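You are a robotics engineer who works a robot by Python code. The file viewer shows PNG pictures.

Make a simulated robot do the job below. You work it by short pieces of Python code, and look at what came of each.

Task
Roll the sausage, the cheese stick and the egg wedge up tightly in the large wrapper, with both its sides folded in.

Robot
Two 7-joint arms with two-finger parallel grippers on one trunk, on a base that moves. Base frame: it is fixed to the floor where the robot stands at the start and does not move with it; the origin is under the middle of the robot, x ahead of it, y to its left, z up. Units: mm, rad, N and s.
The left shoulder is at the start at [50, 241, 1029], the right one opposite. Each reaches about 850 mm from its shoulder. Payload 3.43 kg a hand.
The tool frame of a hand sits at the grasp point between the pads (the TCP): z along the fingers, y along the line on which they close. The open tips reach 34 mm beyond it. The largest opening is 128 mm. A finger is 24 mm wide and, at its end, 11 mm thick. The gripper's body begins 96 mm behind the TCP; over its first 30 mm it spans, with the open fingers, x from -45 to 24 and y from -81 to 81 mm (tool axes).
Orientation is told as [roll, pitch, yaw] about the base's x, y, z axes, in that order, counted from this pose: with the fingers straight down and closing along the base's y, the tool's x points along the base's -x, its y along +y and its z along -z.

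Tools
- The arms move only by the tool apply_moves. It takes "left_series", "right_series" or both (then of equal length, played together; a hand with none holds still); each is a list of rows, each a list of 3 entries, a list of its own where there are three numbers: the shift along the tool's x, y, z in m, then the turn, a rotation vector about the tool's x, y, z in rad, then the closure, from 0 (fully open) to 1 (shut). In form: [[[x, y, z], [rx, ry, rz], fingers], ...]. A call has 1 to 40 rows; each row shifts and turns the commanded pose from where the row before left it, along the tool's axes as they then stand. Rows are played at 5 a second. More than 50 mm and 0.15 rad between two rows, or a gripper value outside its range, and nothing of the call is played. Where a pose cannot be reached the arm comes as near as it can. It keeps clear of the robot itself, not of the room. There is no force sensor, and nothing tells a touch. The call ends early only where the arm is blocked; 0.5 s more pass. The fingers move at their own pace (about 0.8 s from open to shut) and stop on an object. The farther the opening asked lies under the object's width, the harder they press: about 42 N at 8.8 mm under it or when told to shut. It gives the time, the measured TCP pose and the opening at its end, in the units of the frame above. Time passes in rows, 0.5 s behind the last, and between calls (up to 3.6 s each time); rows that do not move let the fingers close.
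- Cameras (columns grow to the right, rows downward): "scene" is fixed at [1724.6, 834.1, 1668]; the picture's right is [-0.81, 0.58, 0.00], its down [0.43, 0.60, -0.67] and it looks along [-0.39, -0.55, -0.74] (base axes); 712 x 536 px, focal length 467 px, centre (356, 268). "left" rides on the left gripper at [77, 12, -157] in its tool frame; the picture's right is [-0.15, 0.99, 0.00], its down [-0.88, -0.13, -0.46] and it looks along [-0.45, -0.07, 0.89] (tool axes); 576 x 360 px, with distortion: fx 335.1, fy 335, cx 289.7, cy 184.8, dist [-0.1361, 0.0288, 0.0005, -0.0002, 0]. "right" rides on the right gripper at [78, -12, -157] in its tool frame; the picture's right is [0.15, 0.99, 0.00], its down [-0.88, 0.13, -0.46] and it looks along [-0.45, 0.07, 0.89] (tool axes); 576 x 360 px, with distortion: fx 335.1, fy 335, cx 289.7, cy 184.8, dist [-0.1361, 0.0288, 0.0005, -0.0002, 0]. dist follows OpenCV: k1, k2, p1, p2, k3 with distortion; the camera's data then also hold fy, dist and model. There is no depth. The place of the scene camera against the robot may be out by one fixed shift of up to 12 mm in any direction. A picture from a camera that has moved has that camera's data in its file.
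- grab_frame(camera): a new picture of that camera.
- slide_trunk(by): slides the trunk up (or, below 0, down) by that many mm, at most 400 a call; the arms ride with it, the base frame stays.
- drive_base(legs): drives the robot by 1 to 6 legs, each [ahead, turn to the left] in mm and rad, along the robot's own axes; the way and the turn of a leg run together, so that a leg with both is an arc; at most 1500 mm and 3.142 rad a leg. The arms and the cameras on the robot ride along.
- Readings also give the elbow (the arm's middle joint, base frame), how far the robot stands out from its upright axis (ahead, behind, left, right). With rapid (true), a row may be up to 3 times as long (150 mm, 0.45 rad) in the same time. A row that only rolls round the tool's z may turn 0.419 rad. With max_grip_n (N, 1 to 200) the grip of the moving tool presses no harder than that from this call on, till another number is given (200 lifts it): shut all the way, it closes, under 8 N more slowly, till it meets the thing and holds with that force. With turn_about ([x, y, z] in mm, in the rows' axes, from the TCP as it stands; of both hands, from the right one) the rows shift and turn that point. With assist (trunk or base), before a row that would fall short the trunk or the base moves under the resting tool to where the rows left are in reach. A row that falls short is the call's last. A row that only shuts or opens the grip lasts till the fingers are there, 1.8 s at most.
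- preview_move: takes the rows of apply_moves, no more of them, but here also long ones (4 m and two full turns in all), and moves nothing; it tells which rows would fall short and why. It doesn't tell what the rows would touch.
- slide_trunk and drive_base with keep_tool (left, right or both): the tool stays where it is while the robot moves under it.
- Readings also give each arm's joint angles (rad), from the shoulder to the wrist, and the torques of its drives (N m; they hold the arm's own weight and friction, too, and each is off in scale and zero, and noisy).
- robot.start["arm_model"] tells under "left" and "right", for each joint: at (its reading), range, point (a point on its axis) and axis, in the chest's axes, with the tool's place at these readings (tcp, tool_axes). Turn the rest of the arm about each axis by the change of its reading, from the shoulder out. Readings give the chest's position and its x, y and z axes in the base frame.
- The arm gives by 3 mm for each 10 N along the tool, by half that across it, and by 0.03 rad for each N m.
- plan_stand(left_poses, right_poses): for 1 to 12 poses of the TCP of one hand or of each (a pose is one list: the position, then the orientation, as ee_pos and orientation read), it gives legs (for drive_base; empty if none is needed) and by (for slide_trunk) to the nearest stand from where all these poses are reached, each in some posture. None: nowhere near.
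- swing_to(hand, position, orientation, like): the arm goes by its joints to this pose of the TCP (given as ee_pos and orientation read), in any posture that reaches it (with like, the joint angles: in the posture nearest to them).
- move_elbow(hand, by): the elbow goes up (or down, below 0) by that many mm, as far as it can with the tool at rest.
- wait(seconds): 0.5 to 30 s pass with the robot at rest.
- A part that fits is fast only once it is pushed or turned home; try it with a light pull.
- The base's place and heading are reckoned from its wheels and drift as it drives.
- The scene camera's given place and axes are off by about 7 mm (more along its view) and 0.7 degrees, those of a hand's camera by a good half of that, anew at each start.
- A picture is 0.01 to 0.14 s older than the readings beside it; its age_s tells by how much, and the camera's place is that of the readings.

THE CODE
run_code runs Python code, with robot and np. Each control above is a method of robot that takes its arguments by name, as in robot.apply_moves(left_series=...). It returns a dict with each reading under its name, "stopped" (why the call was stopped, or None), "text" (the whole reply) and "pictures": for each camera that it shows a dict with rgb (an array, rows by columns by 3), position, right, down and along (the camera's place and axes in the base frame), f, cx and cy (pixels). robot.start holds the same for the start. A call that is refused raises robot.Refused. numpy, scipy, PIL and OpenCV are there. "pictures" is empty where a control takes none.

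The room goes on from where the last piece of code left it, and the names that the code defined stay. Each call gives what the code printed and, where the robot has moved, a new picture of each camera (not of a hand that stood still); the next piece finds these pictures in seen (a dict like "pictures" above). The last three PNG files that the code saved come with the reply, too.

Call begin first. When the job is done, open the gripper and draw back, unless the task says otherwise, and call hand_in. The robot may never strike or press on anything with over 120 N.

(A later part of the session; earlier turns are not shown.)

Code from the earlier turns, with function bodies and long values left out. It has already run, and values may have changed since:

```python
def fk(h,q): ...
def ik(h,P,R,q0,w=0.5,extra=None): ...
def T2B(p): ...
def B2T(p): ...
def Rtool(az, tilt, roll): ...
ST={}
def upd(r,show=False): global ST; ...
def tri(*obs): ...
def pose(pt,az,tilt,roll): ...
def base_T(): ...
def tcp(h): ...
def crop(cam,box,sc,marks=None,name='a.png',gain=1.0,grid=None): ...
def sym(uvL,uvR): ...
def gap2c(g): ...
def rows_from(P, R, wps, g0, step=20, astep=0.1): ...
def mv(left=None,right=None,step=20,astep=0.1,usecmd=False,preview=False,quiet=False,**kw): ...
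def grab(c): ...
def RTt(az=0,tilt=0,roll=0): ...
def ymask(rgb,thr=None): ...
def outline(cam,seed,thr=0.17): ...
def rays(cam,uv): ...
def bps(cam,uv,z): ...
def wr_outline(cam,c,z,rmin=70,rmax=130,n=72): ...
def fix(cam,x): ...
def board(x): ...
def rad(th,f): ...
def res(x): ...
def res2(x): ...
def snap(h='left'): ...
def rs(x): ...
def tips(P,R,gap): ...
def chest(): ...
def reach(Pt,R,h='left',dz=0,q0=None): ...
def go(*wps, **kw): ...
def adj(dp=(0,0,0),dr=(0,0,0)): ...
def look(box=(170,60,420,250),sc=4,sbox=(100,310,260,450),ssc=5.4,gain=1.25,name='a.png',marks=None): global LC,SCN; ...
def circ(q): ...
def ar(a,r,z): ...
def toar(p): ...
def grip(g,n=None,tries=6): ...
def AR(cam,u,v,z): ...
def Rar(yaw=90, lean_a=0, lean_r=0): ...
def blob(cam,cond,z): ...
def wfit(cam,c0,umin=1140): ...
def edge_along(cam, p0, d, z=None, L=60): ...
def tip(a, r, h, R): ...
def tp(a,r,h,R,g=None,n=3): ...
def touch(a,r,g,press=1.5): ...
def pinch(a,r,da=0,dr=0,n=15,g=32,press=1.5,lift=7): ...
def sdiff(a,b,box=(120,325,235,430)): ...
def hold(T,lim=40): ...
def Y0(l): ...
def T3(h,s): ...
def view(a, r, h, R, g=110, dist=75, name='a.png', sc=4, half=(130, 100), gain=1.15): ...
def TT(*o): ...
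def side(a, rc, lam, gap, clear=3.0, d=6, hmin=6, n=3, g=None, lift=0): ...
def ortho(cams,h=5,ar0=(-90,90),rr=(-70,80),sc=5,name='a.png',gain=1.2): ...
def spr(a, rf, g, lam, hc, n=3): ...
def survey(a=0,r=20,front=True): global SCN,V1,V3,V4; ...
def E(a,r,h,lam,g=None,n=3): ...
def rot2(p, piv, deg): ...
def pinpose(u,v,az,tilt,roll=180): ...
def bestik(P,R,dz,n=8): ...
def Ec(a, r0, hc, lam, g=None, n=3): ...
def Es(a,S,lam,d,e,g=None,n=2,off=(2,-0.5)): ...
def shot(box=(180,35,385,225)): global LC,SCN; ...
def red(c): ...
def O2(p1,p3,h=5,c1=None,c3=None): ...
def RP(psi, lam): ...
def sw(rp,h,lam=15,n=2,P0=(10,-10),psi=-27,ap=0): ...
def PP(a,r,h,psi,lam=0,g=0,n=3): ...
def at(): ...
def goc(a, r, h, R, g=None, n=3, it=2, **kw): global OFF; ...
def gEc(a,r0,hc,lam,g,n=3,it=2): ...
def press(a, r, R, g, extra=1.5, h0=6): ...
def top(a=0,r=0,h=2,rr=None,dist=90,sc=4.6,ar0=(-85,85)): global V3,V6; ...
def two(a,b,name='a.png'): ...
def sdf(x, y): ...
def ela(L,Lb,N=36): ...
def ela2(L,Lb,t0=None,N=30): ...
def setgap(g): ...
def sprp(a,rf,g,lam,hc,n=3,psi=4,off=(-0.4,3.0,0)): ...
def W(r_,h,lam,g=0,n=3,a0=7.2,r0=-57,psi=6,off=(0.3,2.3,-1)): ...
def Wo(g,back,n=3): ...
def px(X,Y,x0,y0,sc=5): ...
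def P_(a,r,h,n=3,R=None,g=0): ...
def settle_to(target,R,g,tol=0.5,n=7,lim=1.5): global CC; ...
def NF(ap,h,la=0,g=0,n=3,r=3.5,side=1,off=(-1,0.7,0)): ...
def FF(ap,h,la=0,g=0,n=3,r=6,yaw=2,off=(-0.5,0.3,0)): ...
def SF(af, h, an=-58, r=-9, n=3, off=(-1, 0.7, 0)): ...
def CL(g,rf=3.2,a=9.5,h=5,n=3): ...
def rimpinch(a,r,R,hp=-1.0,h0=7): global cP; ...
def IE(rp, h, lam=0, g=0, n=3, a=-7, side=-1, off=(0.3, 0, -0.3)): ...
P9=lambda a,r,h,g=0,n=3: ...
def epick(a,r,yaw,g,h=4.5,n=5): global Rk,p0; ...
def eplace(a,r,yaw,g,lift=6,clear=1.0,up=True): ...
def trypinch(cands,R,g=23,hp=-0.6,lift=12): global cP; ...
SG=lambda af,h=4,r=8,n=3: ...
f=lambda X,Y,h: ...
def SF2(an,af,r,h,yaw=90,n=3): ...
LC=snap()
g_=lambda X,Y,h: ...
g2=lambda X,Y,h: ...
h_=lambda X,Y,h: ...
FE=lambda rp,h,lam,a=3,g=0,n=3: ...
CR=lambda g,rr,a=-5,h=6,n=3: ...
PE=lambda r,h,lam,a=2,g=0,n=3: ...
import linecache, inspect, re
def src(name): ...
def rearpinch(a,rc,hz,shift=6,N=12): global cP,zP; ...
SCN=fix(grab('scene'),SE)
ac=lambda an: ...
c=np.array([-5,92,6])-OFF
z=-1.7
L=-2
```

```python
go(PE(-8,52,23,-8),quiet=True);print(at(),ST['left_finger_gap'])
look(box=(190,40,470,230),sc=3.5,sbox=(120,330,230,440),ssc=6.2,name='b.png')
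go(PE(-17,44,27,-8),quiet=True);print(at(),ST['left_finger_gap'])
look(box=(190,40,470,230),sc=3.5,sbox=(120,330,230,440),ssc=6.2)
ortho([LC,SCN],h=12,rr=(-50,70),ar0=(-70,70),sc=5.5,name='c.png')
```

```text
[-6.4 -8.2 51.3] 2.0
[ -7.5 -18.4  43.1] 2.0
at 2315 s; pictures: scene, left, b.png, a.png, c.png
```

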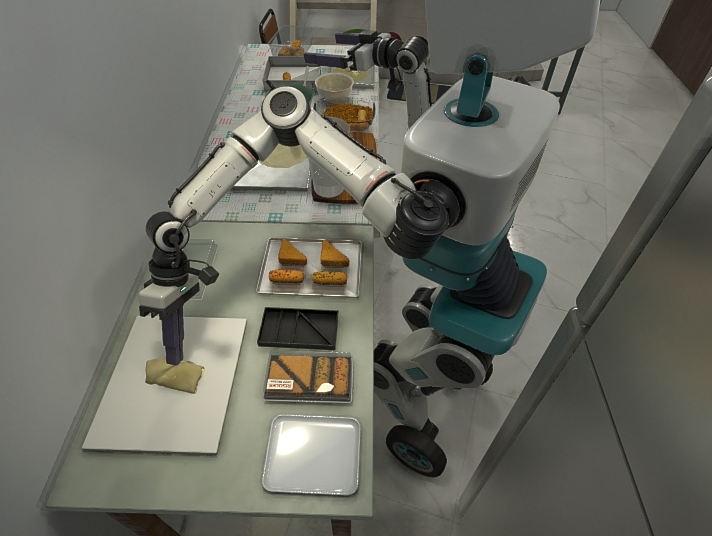

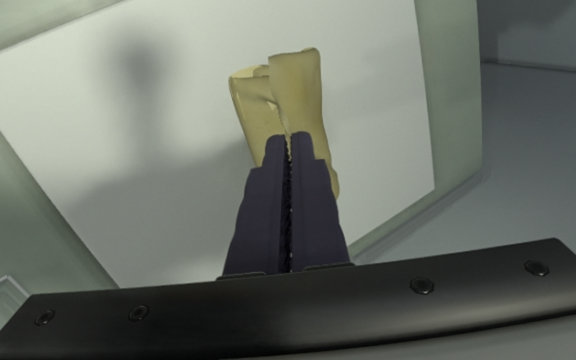

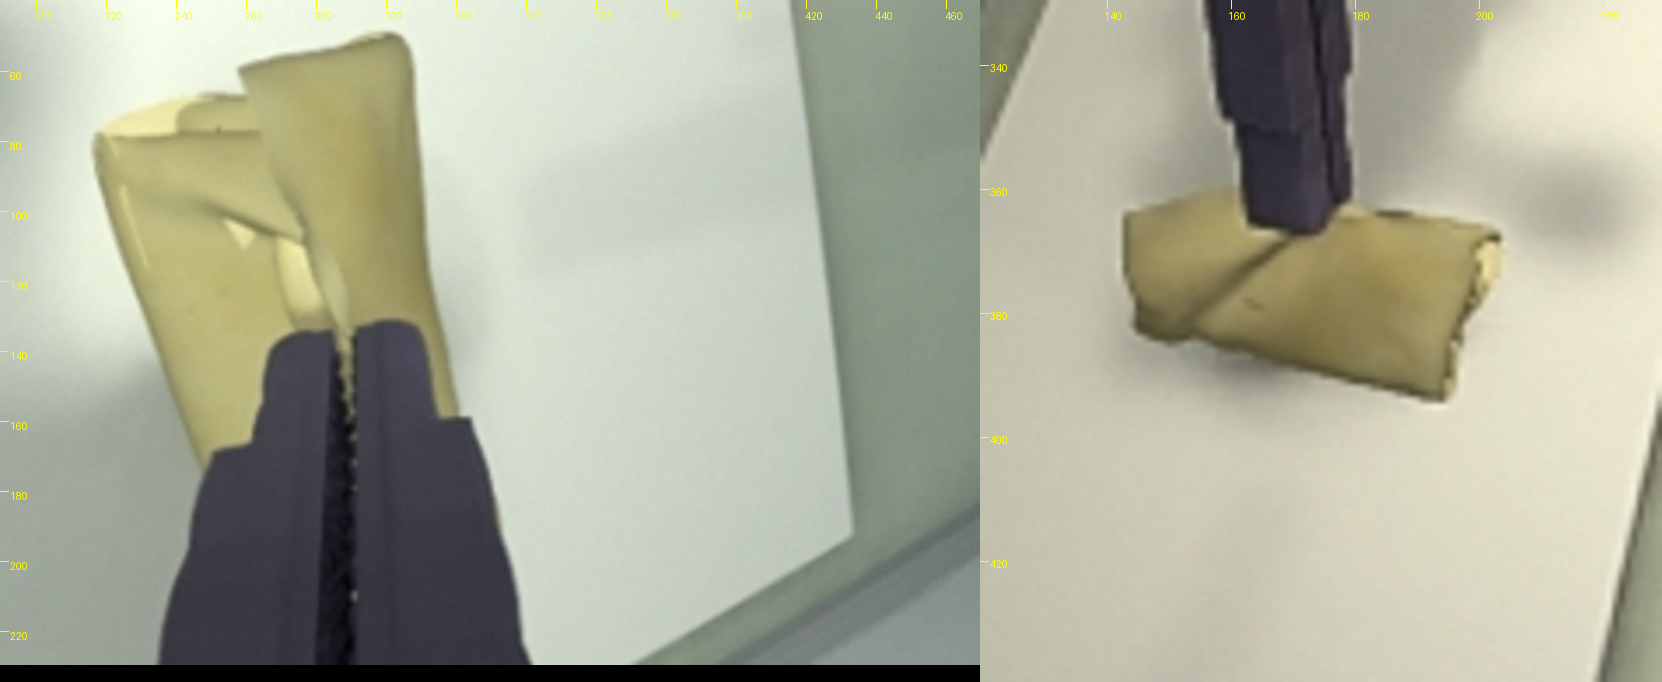

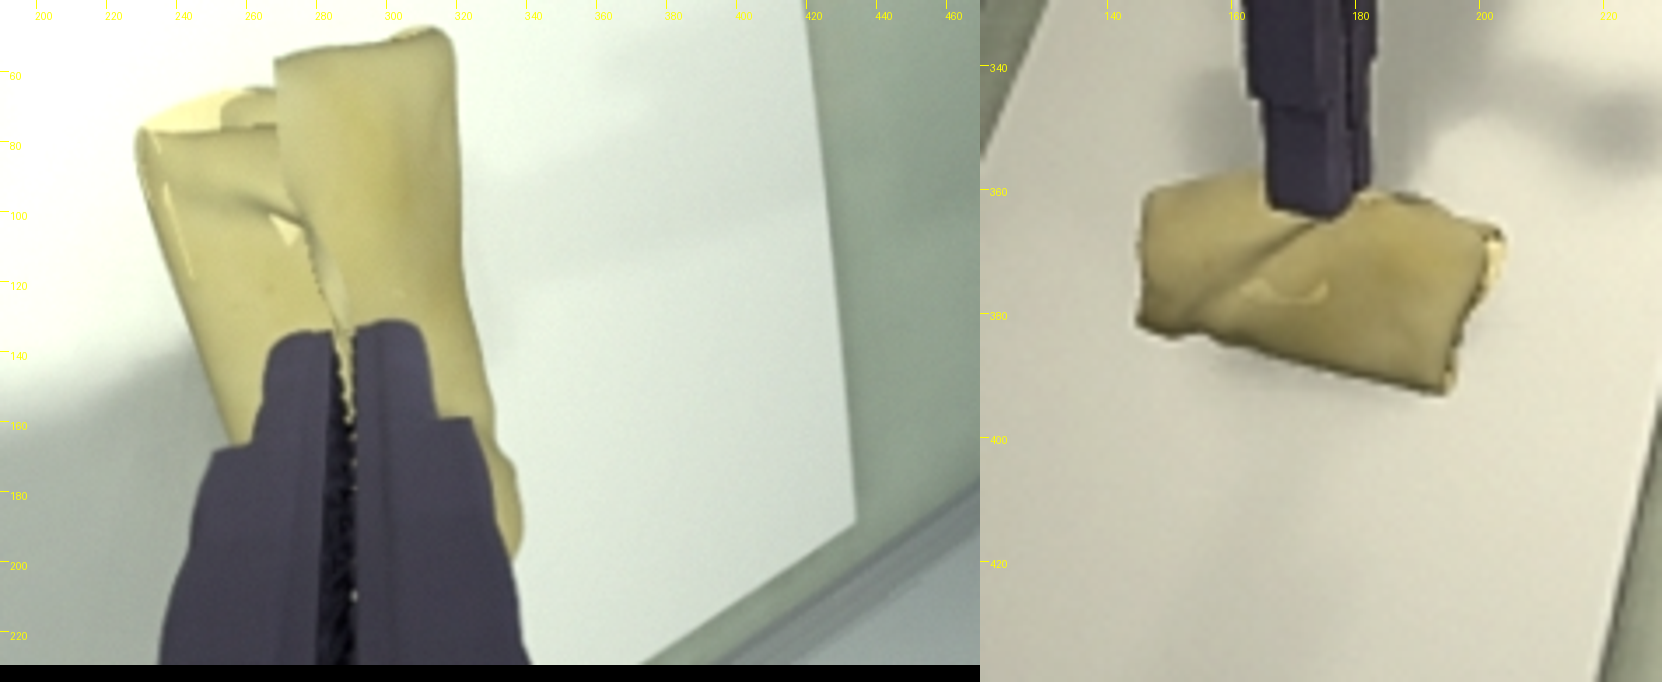

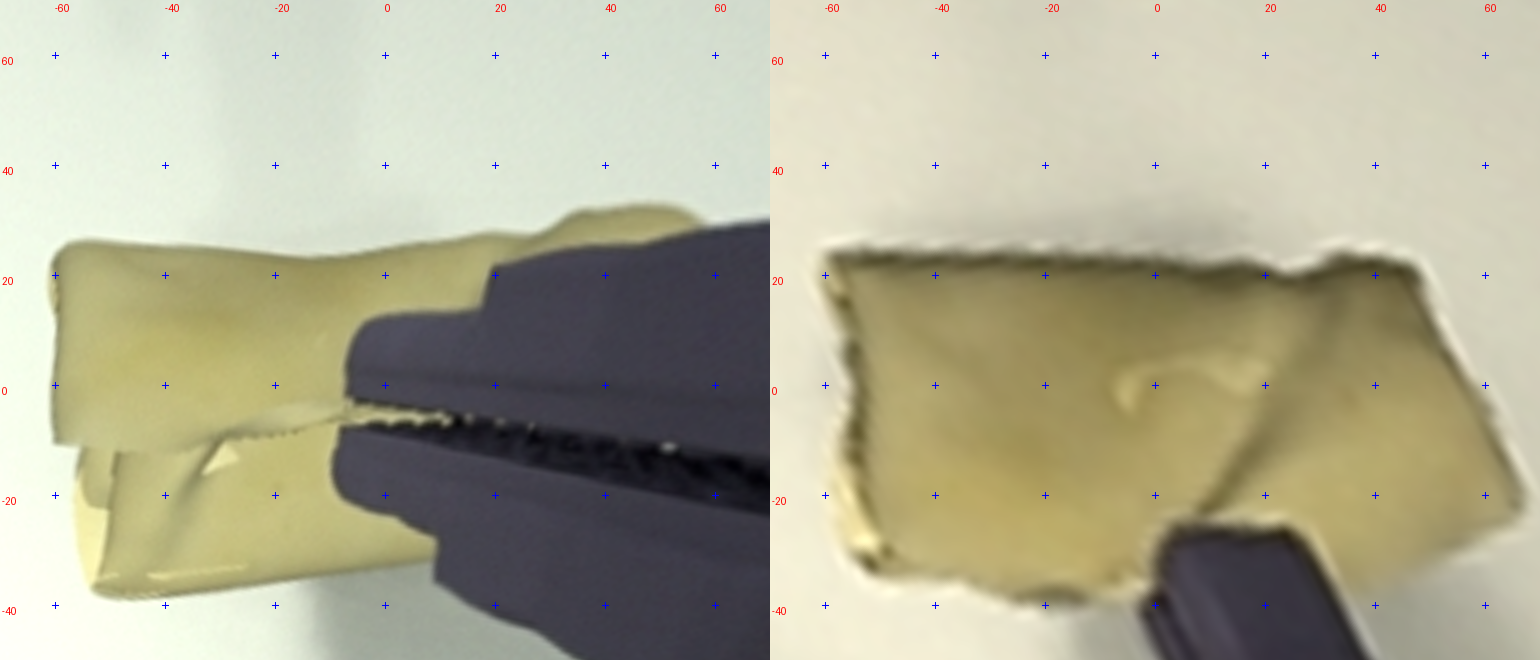

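```python
go(PE(-25,35,30,-8),quiet=True);print(at(),ST['left_finger_gap'])
look(box=(190,40,470,230),sc=3.5,sbox=(120,330,230,440),ssc=6.2,name='b.png')
go(PE(-31,27,31,-8),quiet=True);print(at(),ST['left_finger_gap'])
look(box=(190,40,470,230),sc=3.5,sbox=(120,330,230,440),ssc=6.2)
ortho([LC,SCN],h=12,rr=(-60,60),ar0=(-70,70),sc=5.5,name='c.png')
```

```text
[ -7.1 -25.3  35.3] 2.0
[ -7.2 -30.8  25.1] 2.0
at 2318 s; pictures: scene, left, b.png, a.png, c.png
```

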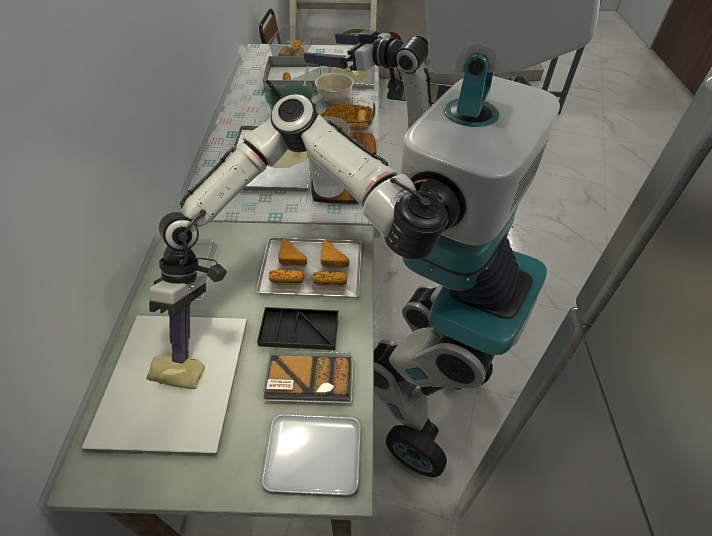

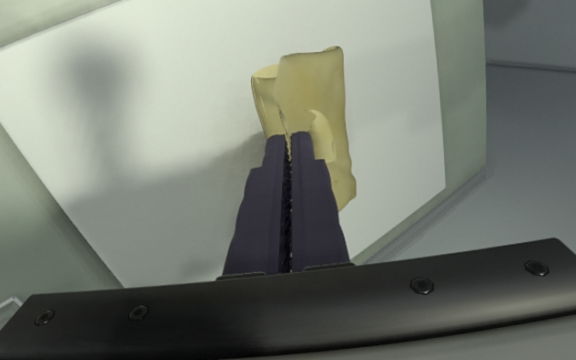

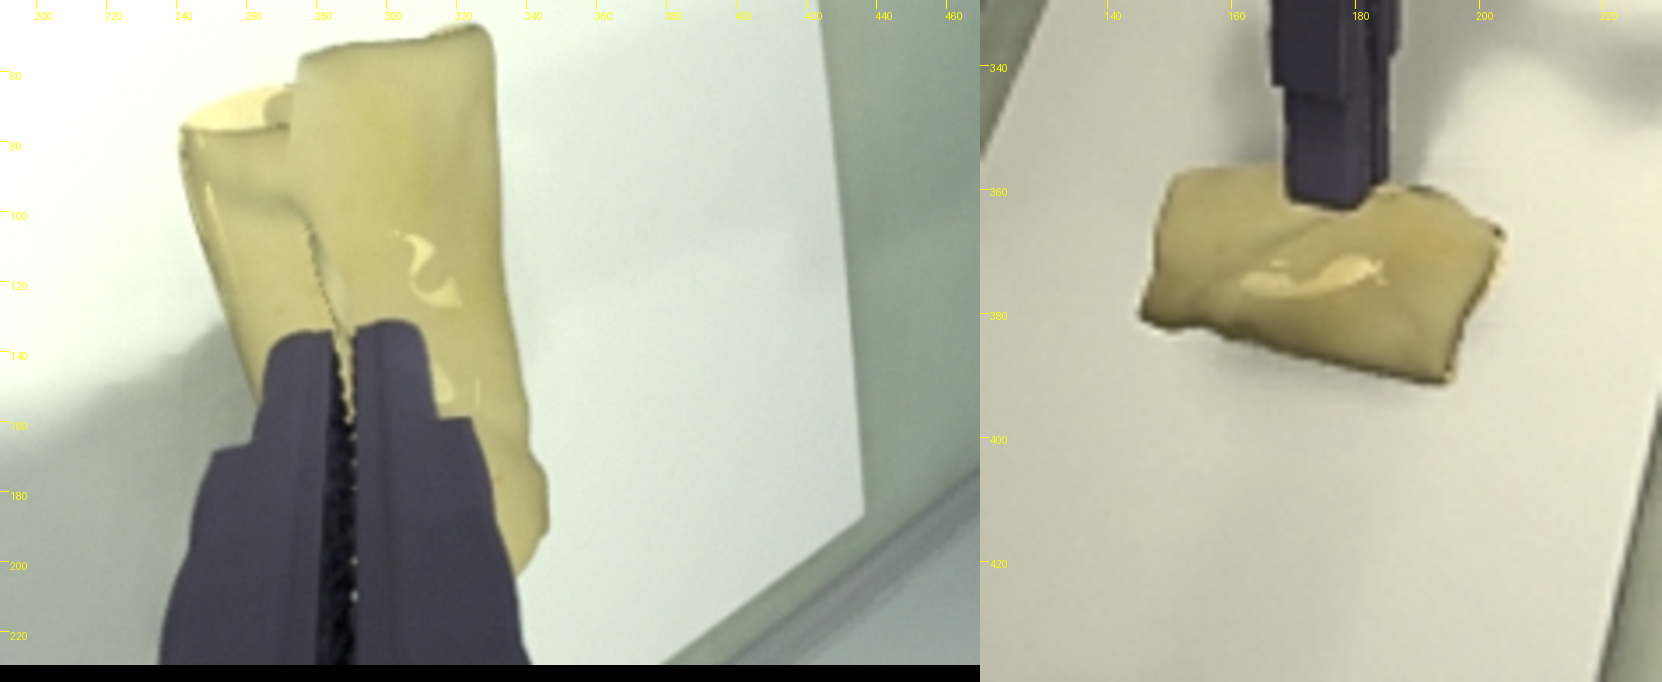

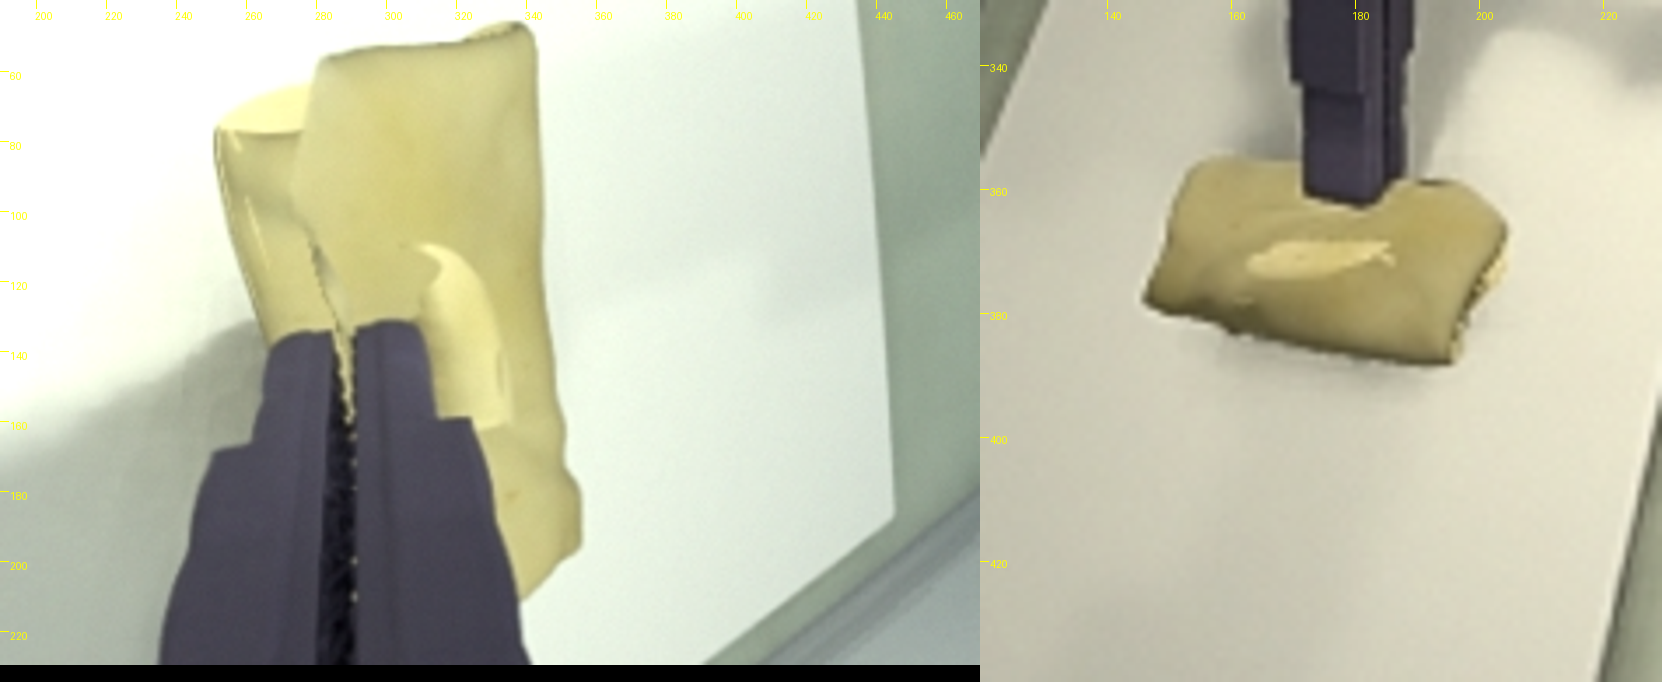

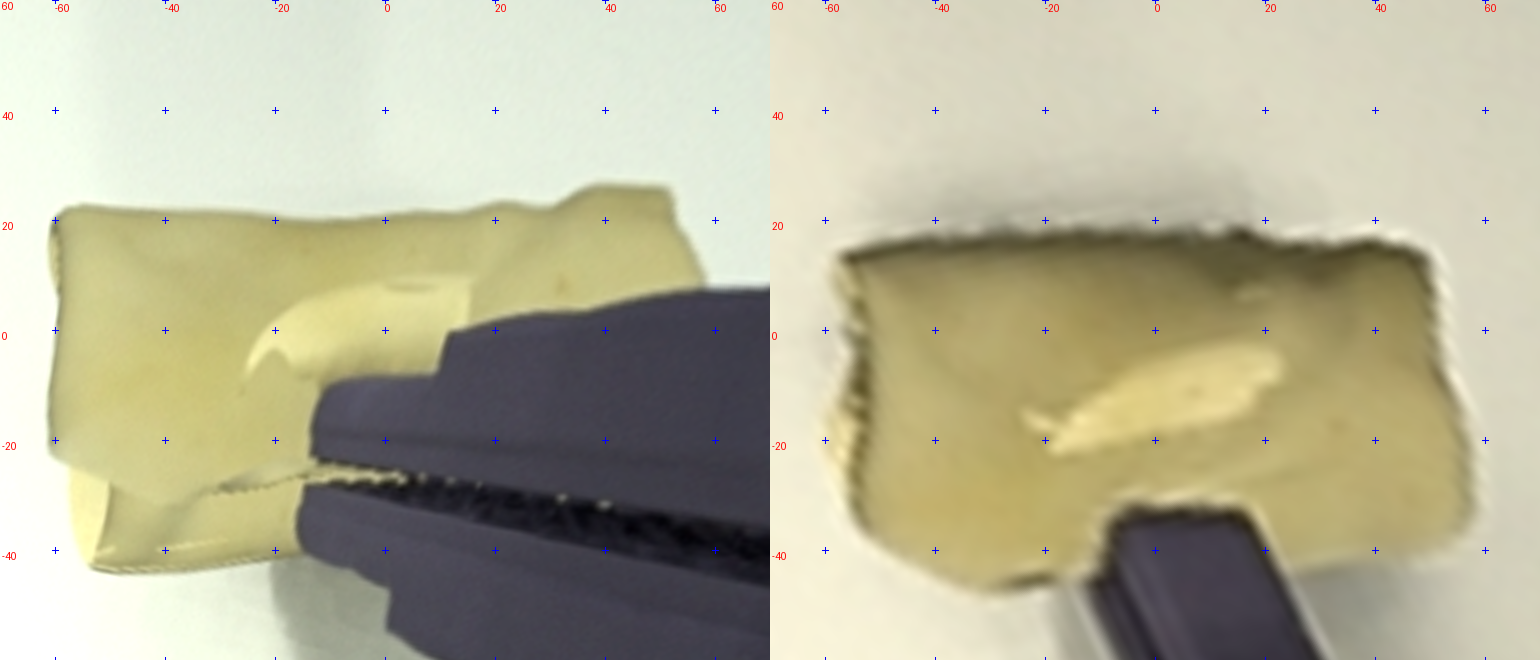

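```python
go(PE(-25,36,27,-8),PE(-16,47,22,-8),PE(-6,57,16,-7),PE(4,63,10,-7),quiet=True);print(at(),ST['left_finger_gap'])
def lk(name='a.png',box=(150,40,430,230)): look(box=box,sc=3.5,sbox=(120,315,230,425),ssc=6.2,name=name)
lk('b.png')
ortho([LC,SCN],h=12,rr=(-60,60),ar0=(-70,70),sc=5.5,name='c.png')
go(PE(2,69,8,-7,n=4),quiet=True);print(at(),ST['left_finger_gap'])
lk()
```

```text
[-7.6  4.1 63.1] 1.9
[-6.2  1.6 68.5] 1.9
at 2322 s; pictures: scene, left, b.png, c.png, a.png
```

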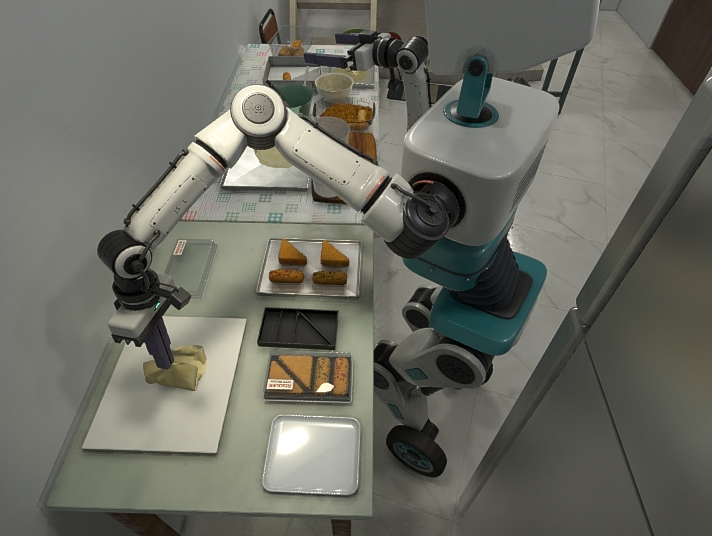

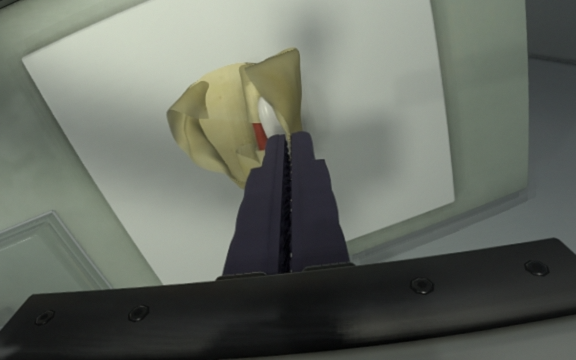

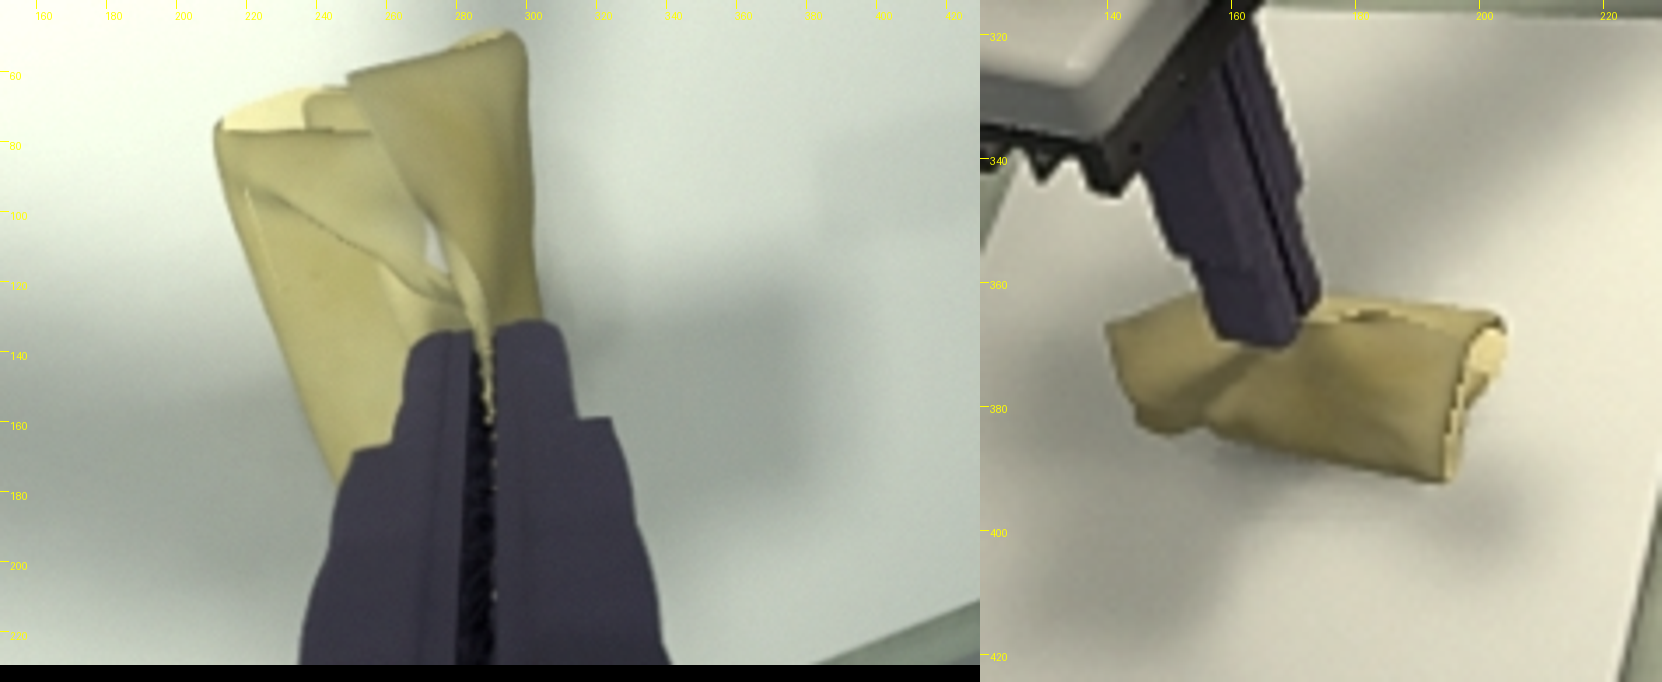

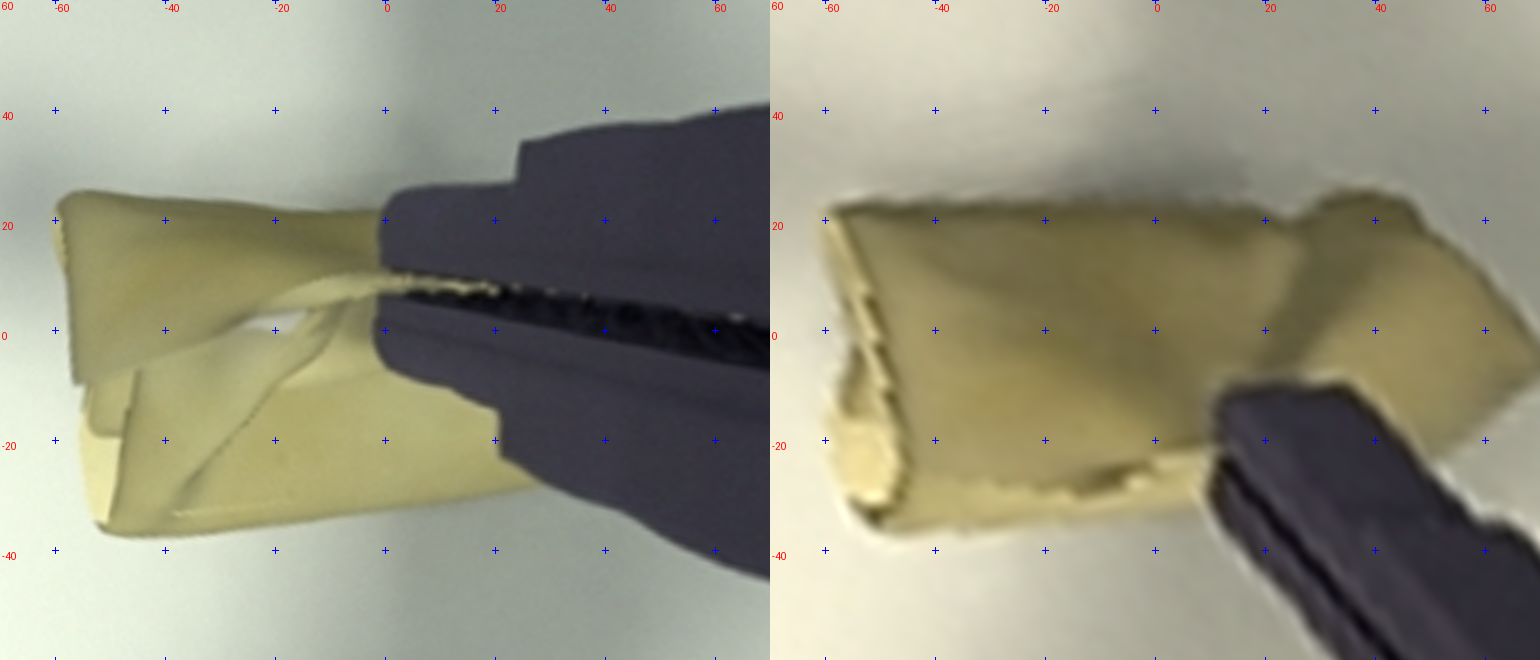

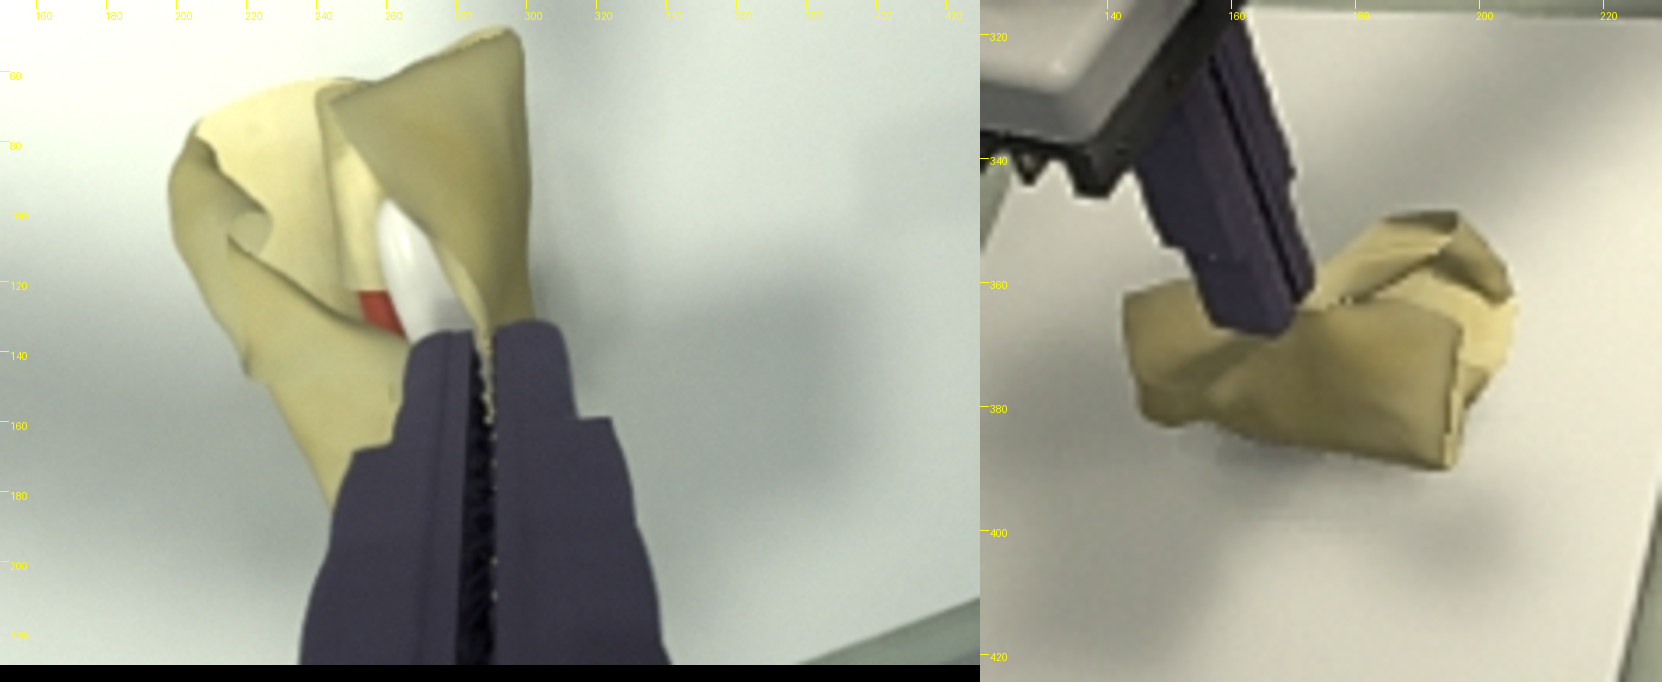

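```python
ortho([LC],h=20,rr=(-70,40),ar0=(-70,50),sc=7,name='a.png')
ortho([LC],h=10,rr=(-70,40),ar0=(-70,50),sc=7,name='b.png')
ks=sorted([k for k in linecache.cache if re.match(r'code\d+$',k)],key=lambda k:int(k[4:]))
print(len(ks))
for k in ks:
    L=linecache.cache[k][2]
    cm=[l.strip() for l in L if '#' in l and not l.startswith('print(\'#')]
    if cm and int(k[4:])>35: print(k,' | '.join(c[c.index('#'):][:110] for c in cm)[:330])
```

```text
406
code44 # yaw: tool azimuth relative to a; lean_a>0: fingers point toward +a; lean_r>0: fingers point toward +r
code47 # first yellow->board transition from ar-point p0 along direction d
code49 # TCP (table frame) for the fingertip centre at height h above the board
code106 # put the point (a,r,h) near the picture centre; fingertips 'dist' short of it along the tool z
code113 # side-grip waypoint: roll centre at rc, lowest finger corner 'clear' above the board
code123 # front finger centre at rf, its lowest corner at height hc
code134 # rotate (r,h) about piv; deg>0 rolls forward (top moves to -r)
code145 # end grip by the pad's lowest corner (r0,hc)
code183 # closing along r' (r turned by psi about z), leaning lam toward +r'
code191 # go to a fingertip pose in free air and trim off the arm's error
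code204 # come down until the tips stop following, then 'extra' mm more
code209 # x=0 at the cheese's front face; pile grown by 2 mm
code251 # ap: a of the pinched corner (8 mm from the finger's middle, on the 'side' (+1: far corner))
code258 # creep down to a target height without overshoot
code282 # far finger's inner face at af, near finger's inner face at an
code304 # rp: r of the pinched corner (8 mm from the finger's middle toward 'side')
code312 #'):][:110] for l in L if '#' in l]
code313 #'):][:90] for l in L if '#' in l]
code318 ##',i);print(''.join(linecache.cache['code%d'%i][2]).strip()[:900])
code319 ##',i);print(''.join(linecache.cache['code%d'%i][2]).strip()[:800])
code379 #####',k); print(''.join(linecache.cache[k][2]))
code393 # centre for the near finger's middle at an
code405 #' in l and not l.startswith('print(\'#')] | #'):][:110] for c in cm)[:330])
at 2322 s; pictures: a.png, b.png
```

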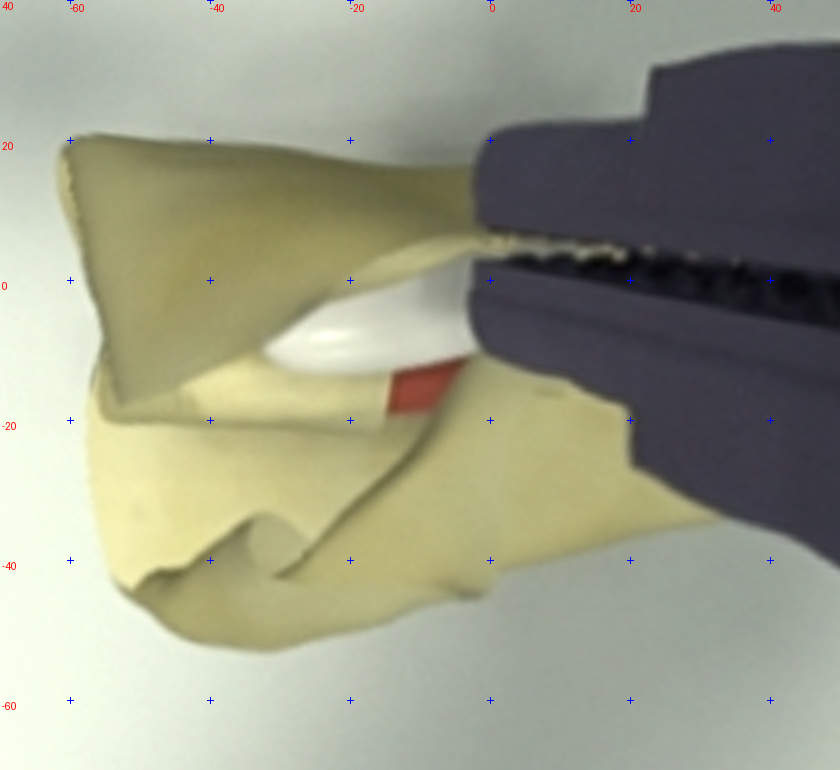

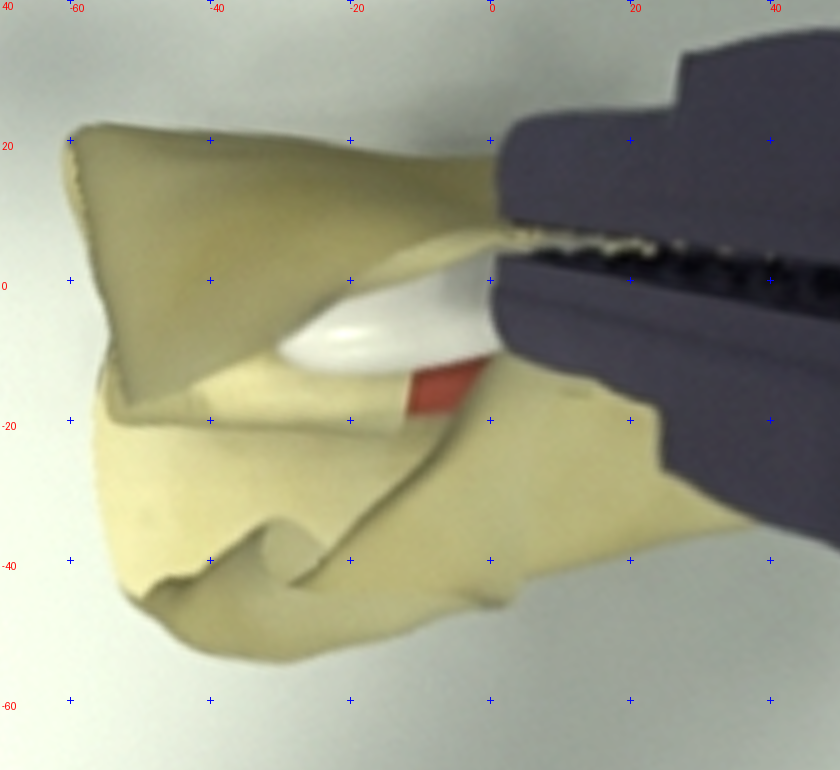

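```python
go(PE(9,70,5,-6,n=4),PE(8,73,5,-6,n=5),quiet=True);print(at(),ST['left_finger_gap'])
lk('b.png',box=(140,40,400,230))
go(PE(7,76.5,5,-6,n=6),quiet=True);print(at(),ST['left_finger_gap'])
lk('a.png',box=(140,40,400,230))
ortho([LC],h=12,rr=(-70,40),ar0=(-70,50),sc=7,name='c.png')
```

```text
[-5.6  8.1 72.8] 1.9
[-5.6  8.8 75.9] 1.9
at 2326 s; pictures: scene, left, b.png, a.png, c.png
```

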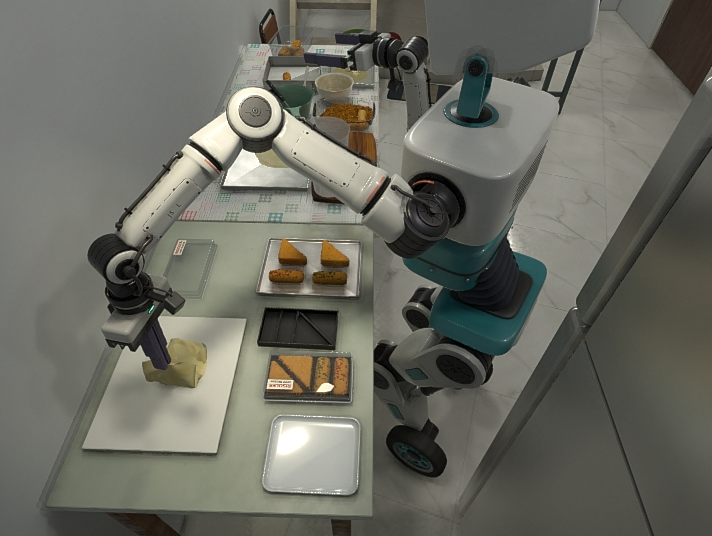

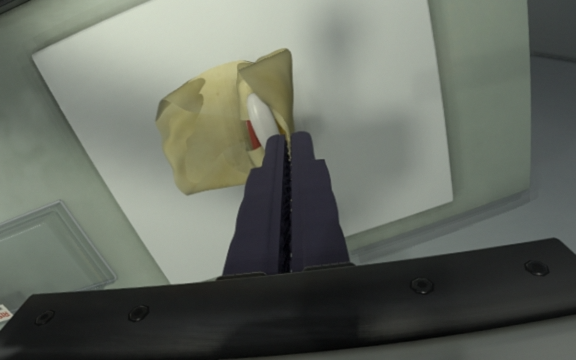

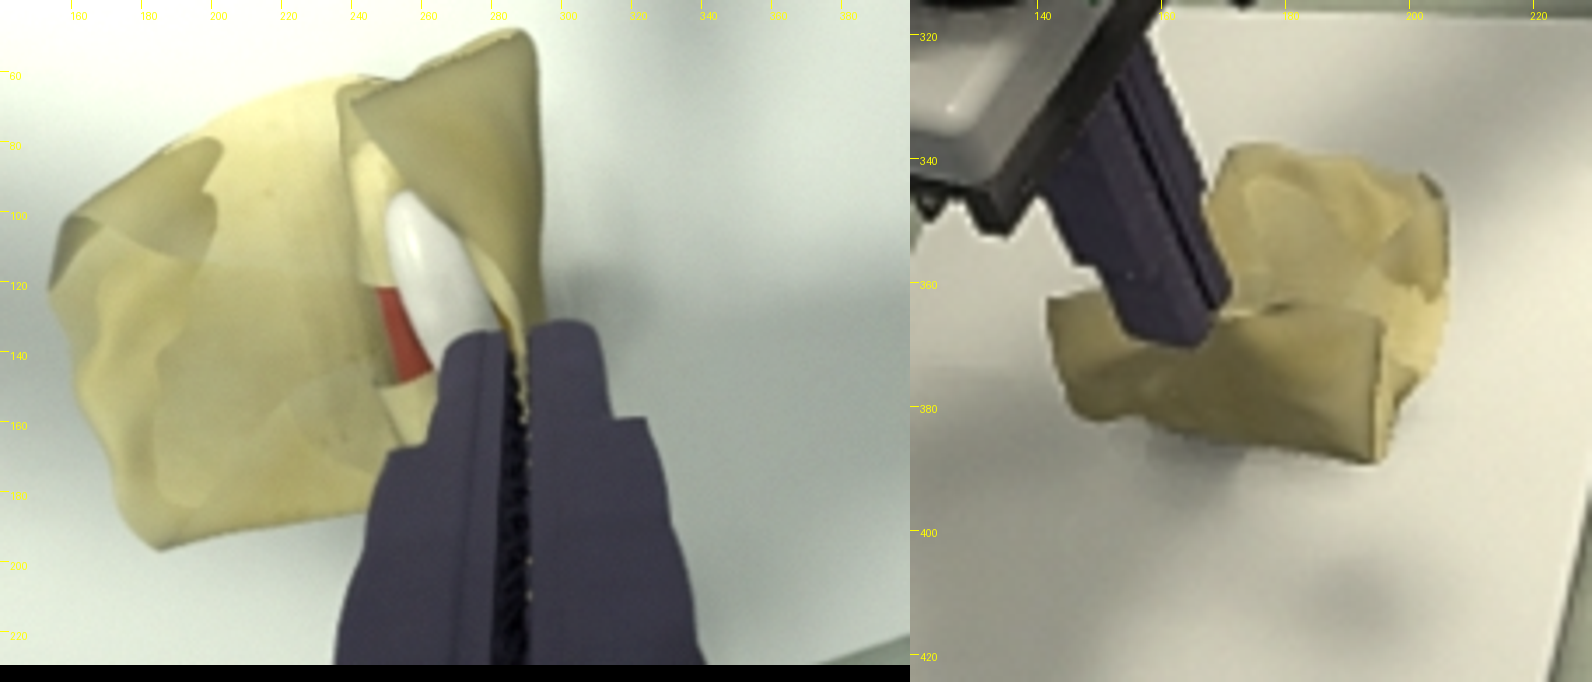

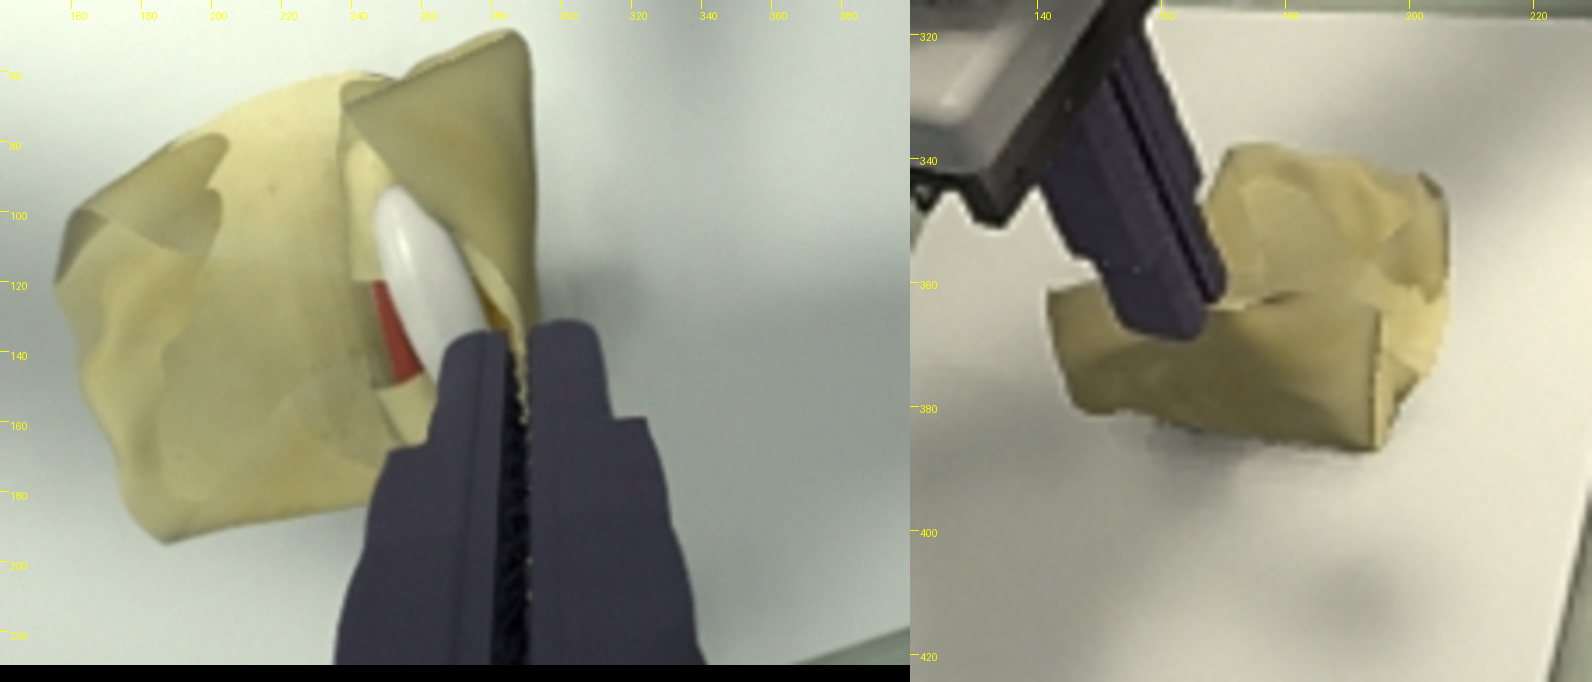

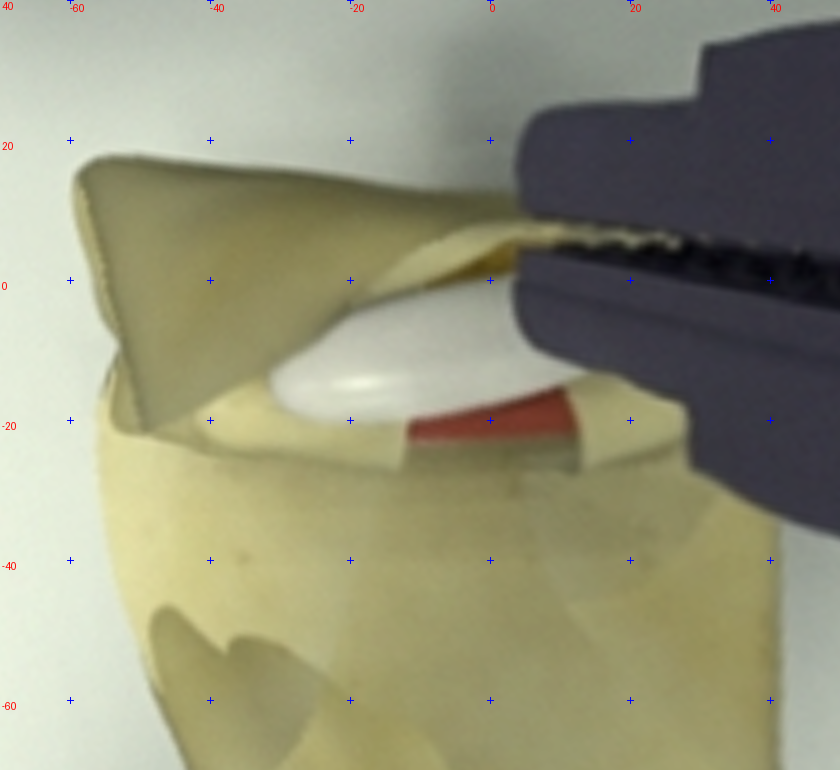

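```python
go(PE(13,73,4,-6,n=4),PE(20,69,2,-6,n=4),quiet=True);print(at())
lk('b.png',box=(130,40,390,230))
go(PE(34,62,0,-6,n=4),PE(48,52,0,-6,n=4),quiet=True);print(at())
lk('a.png',box=(110,40,370,230))
ortho([LC],h=14,rr=(-110,60),ar0=(-70,60),sc=5,name='c.png')
```

```text
[-5.5 20.6 68.3]
[-6.  46.6 52.5]
at 2330 s; pictures: scene, left, b.png, a.png, c.png
```

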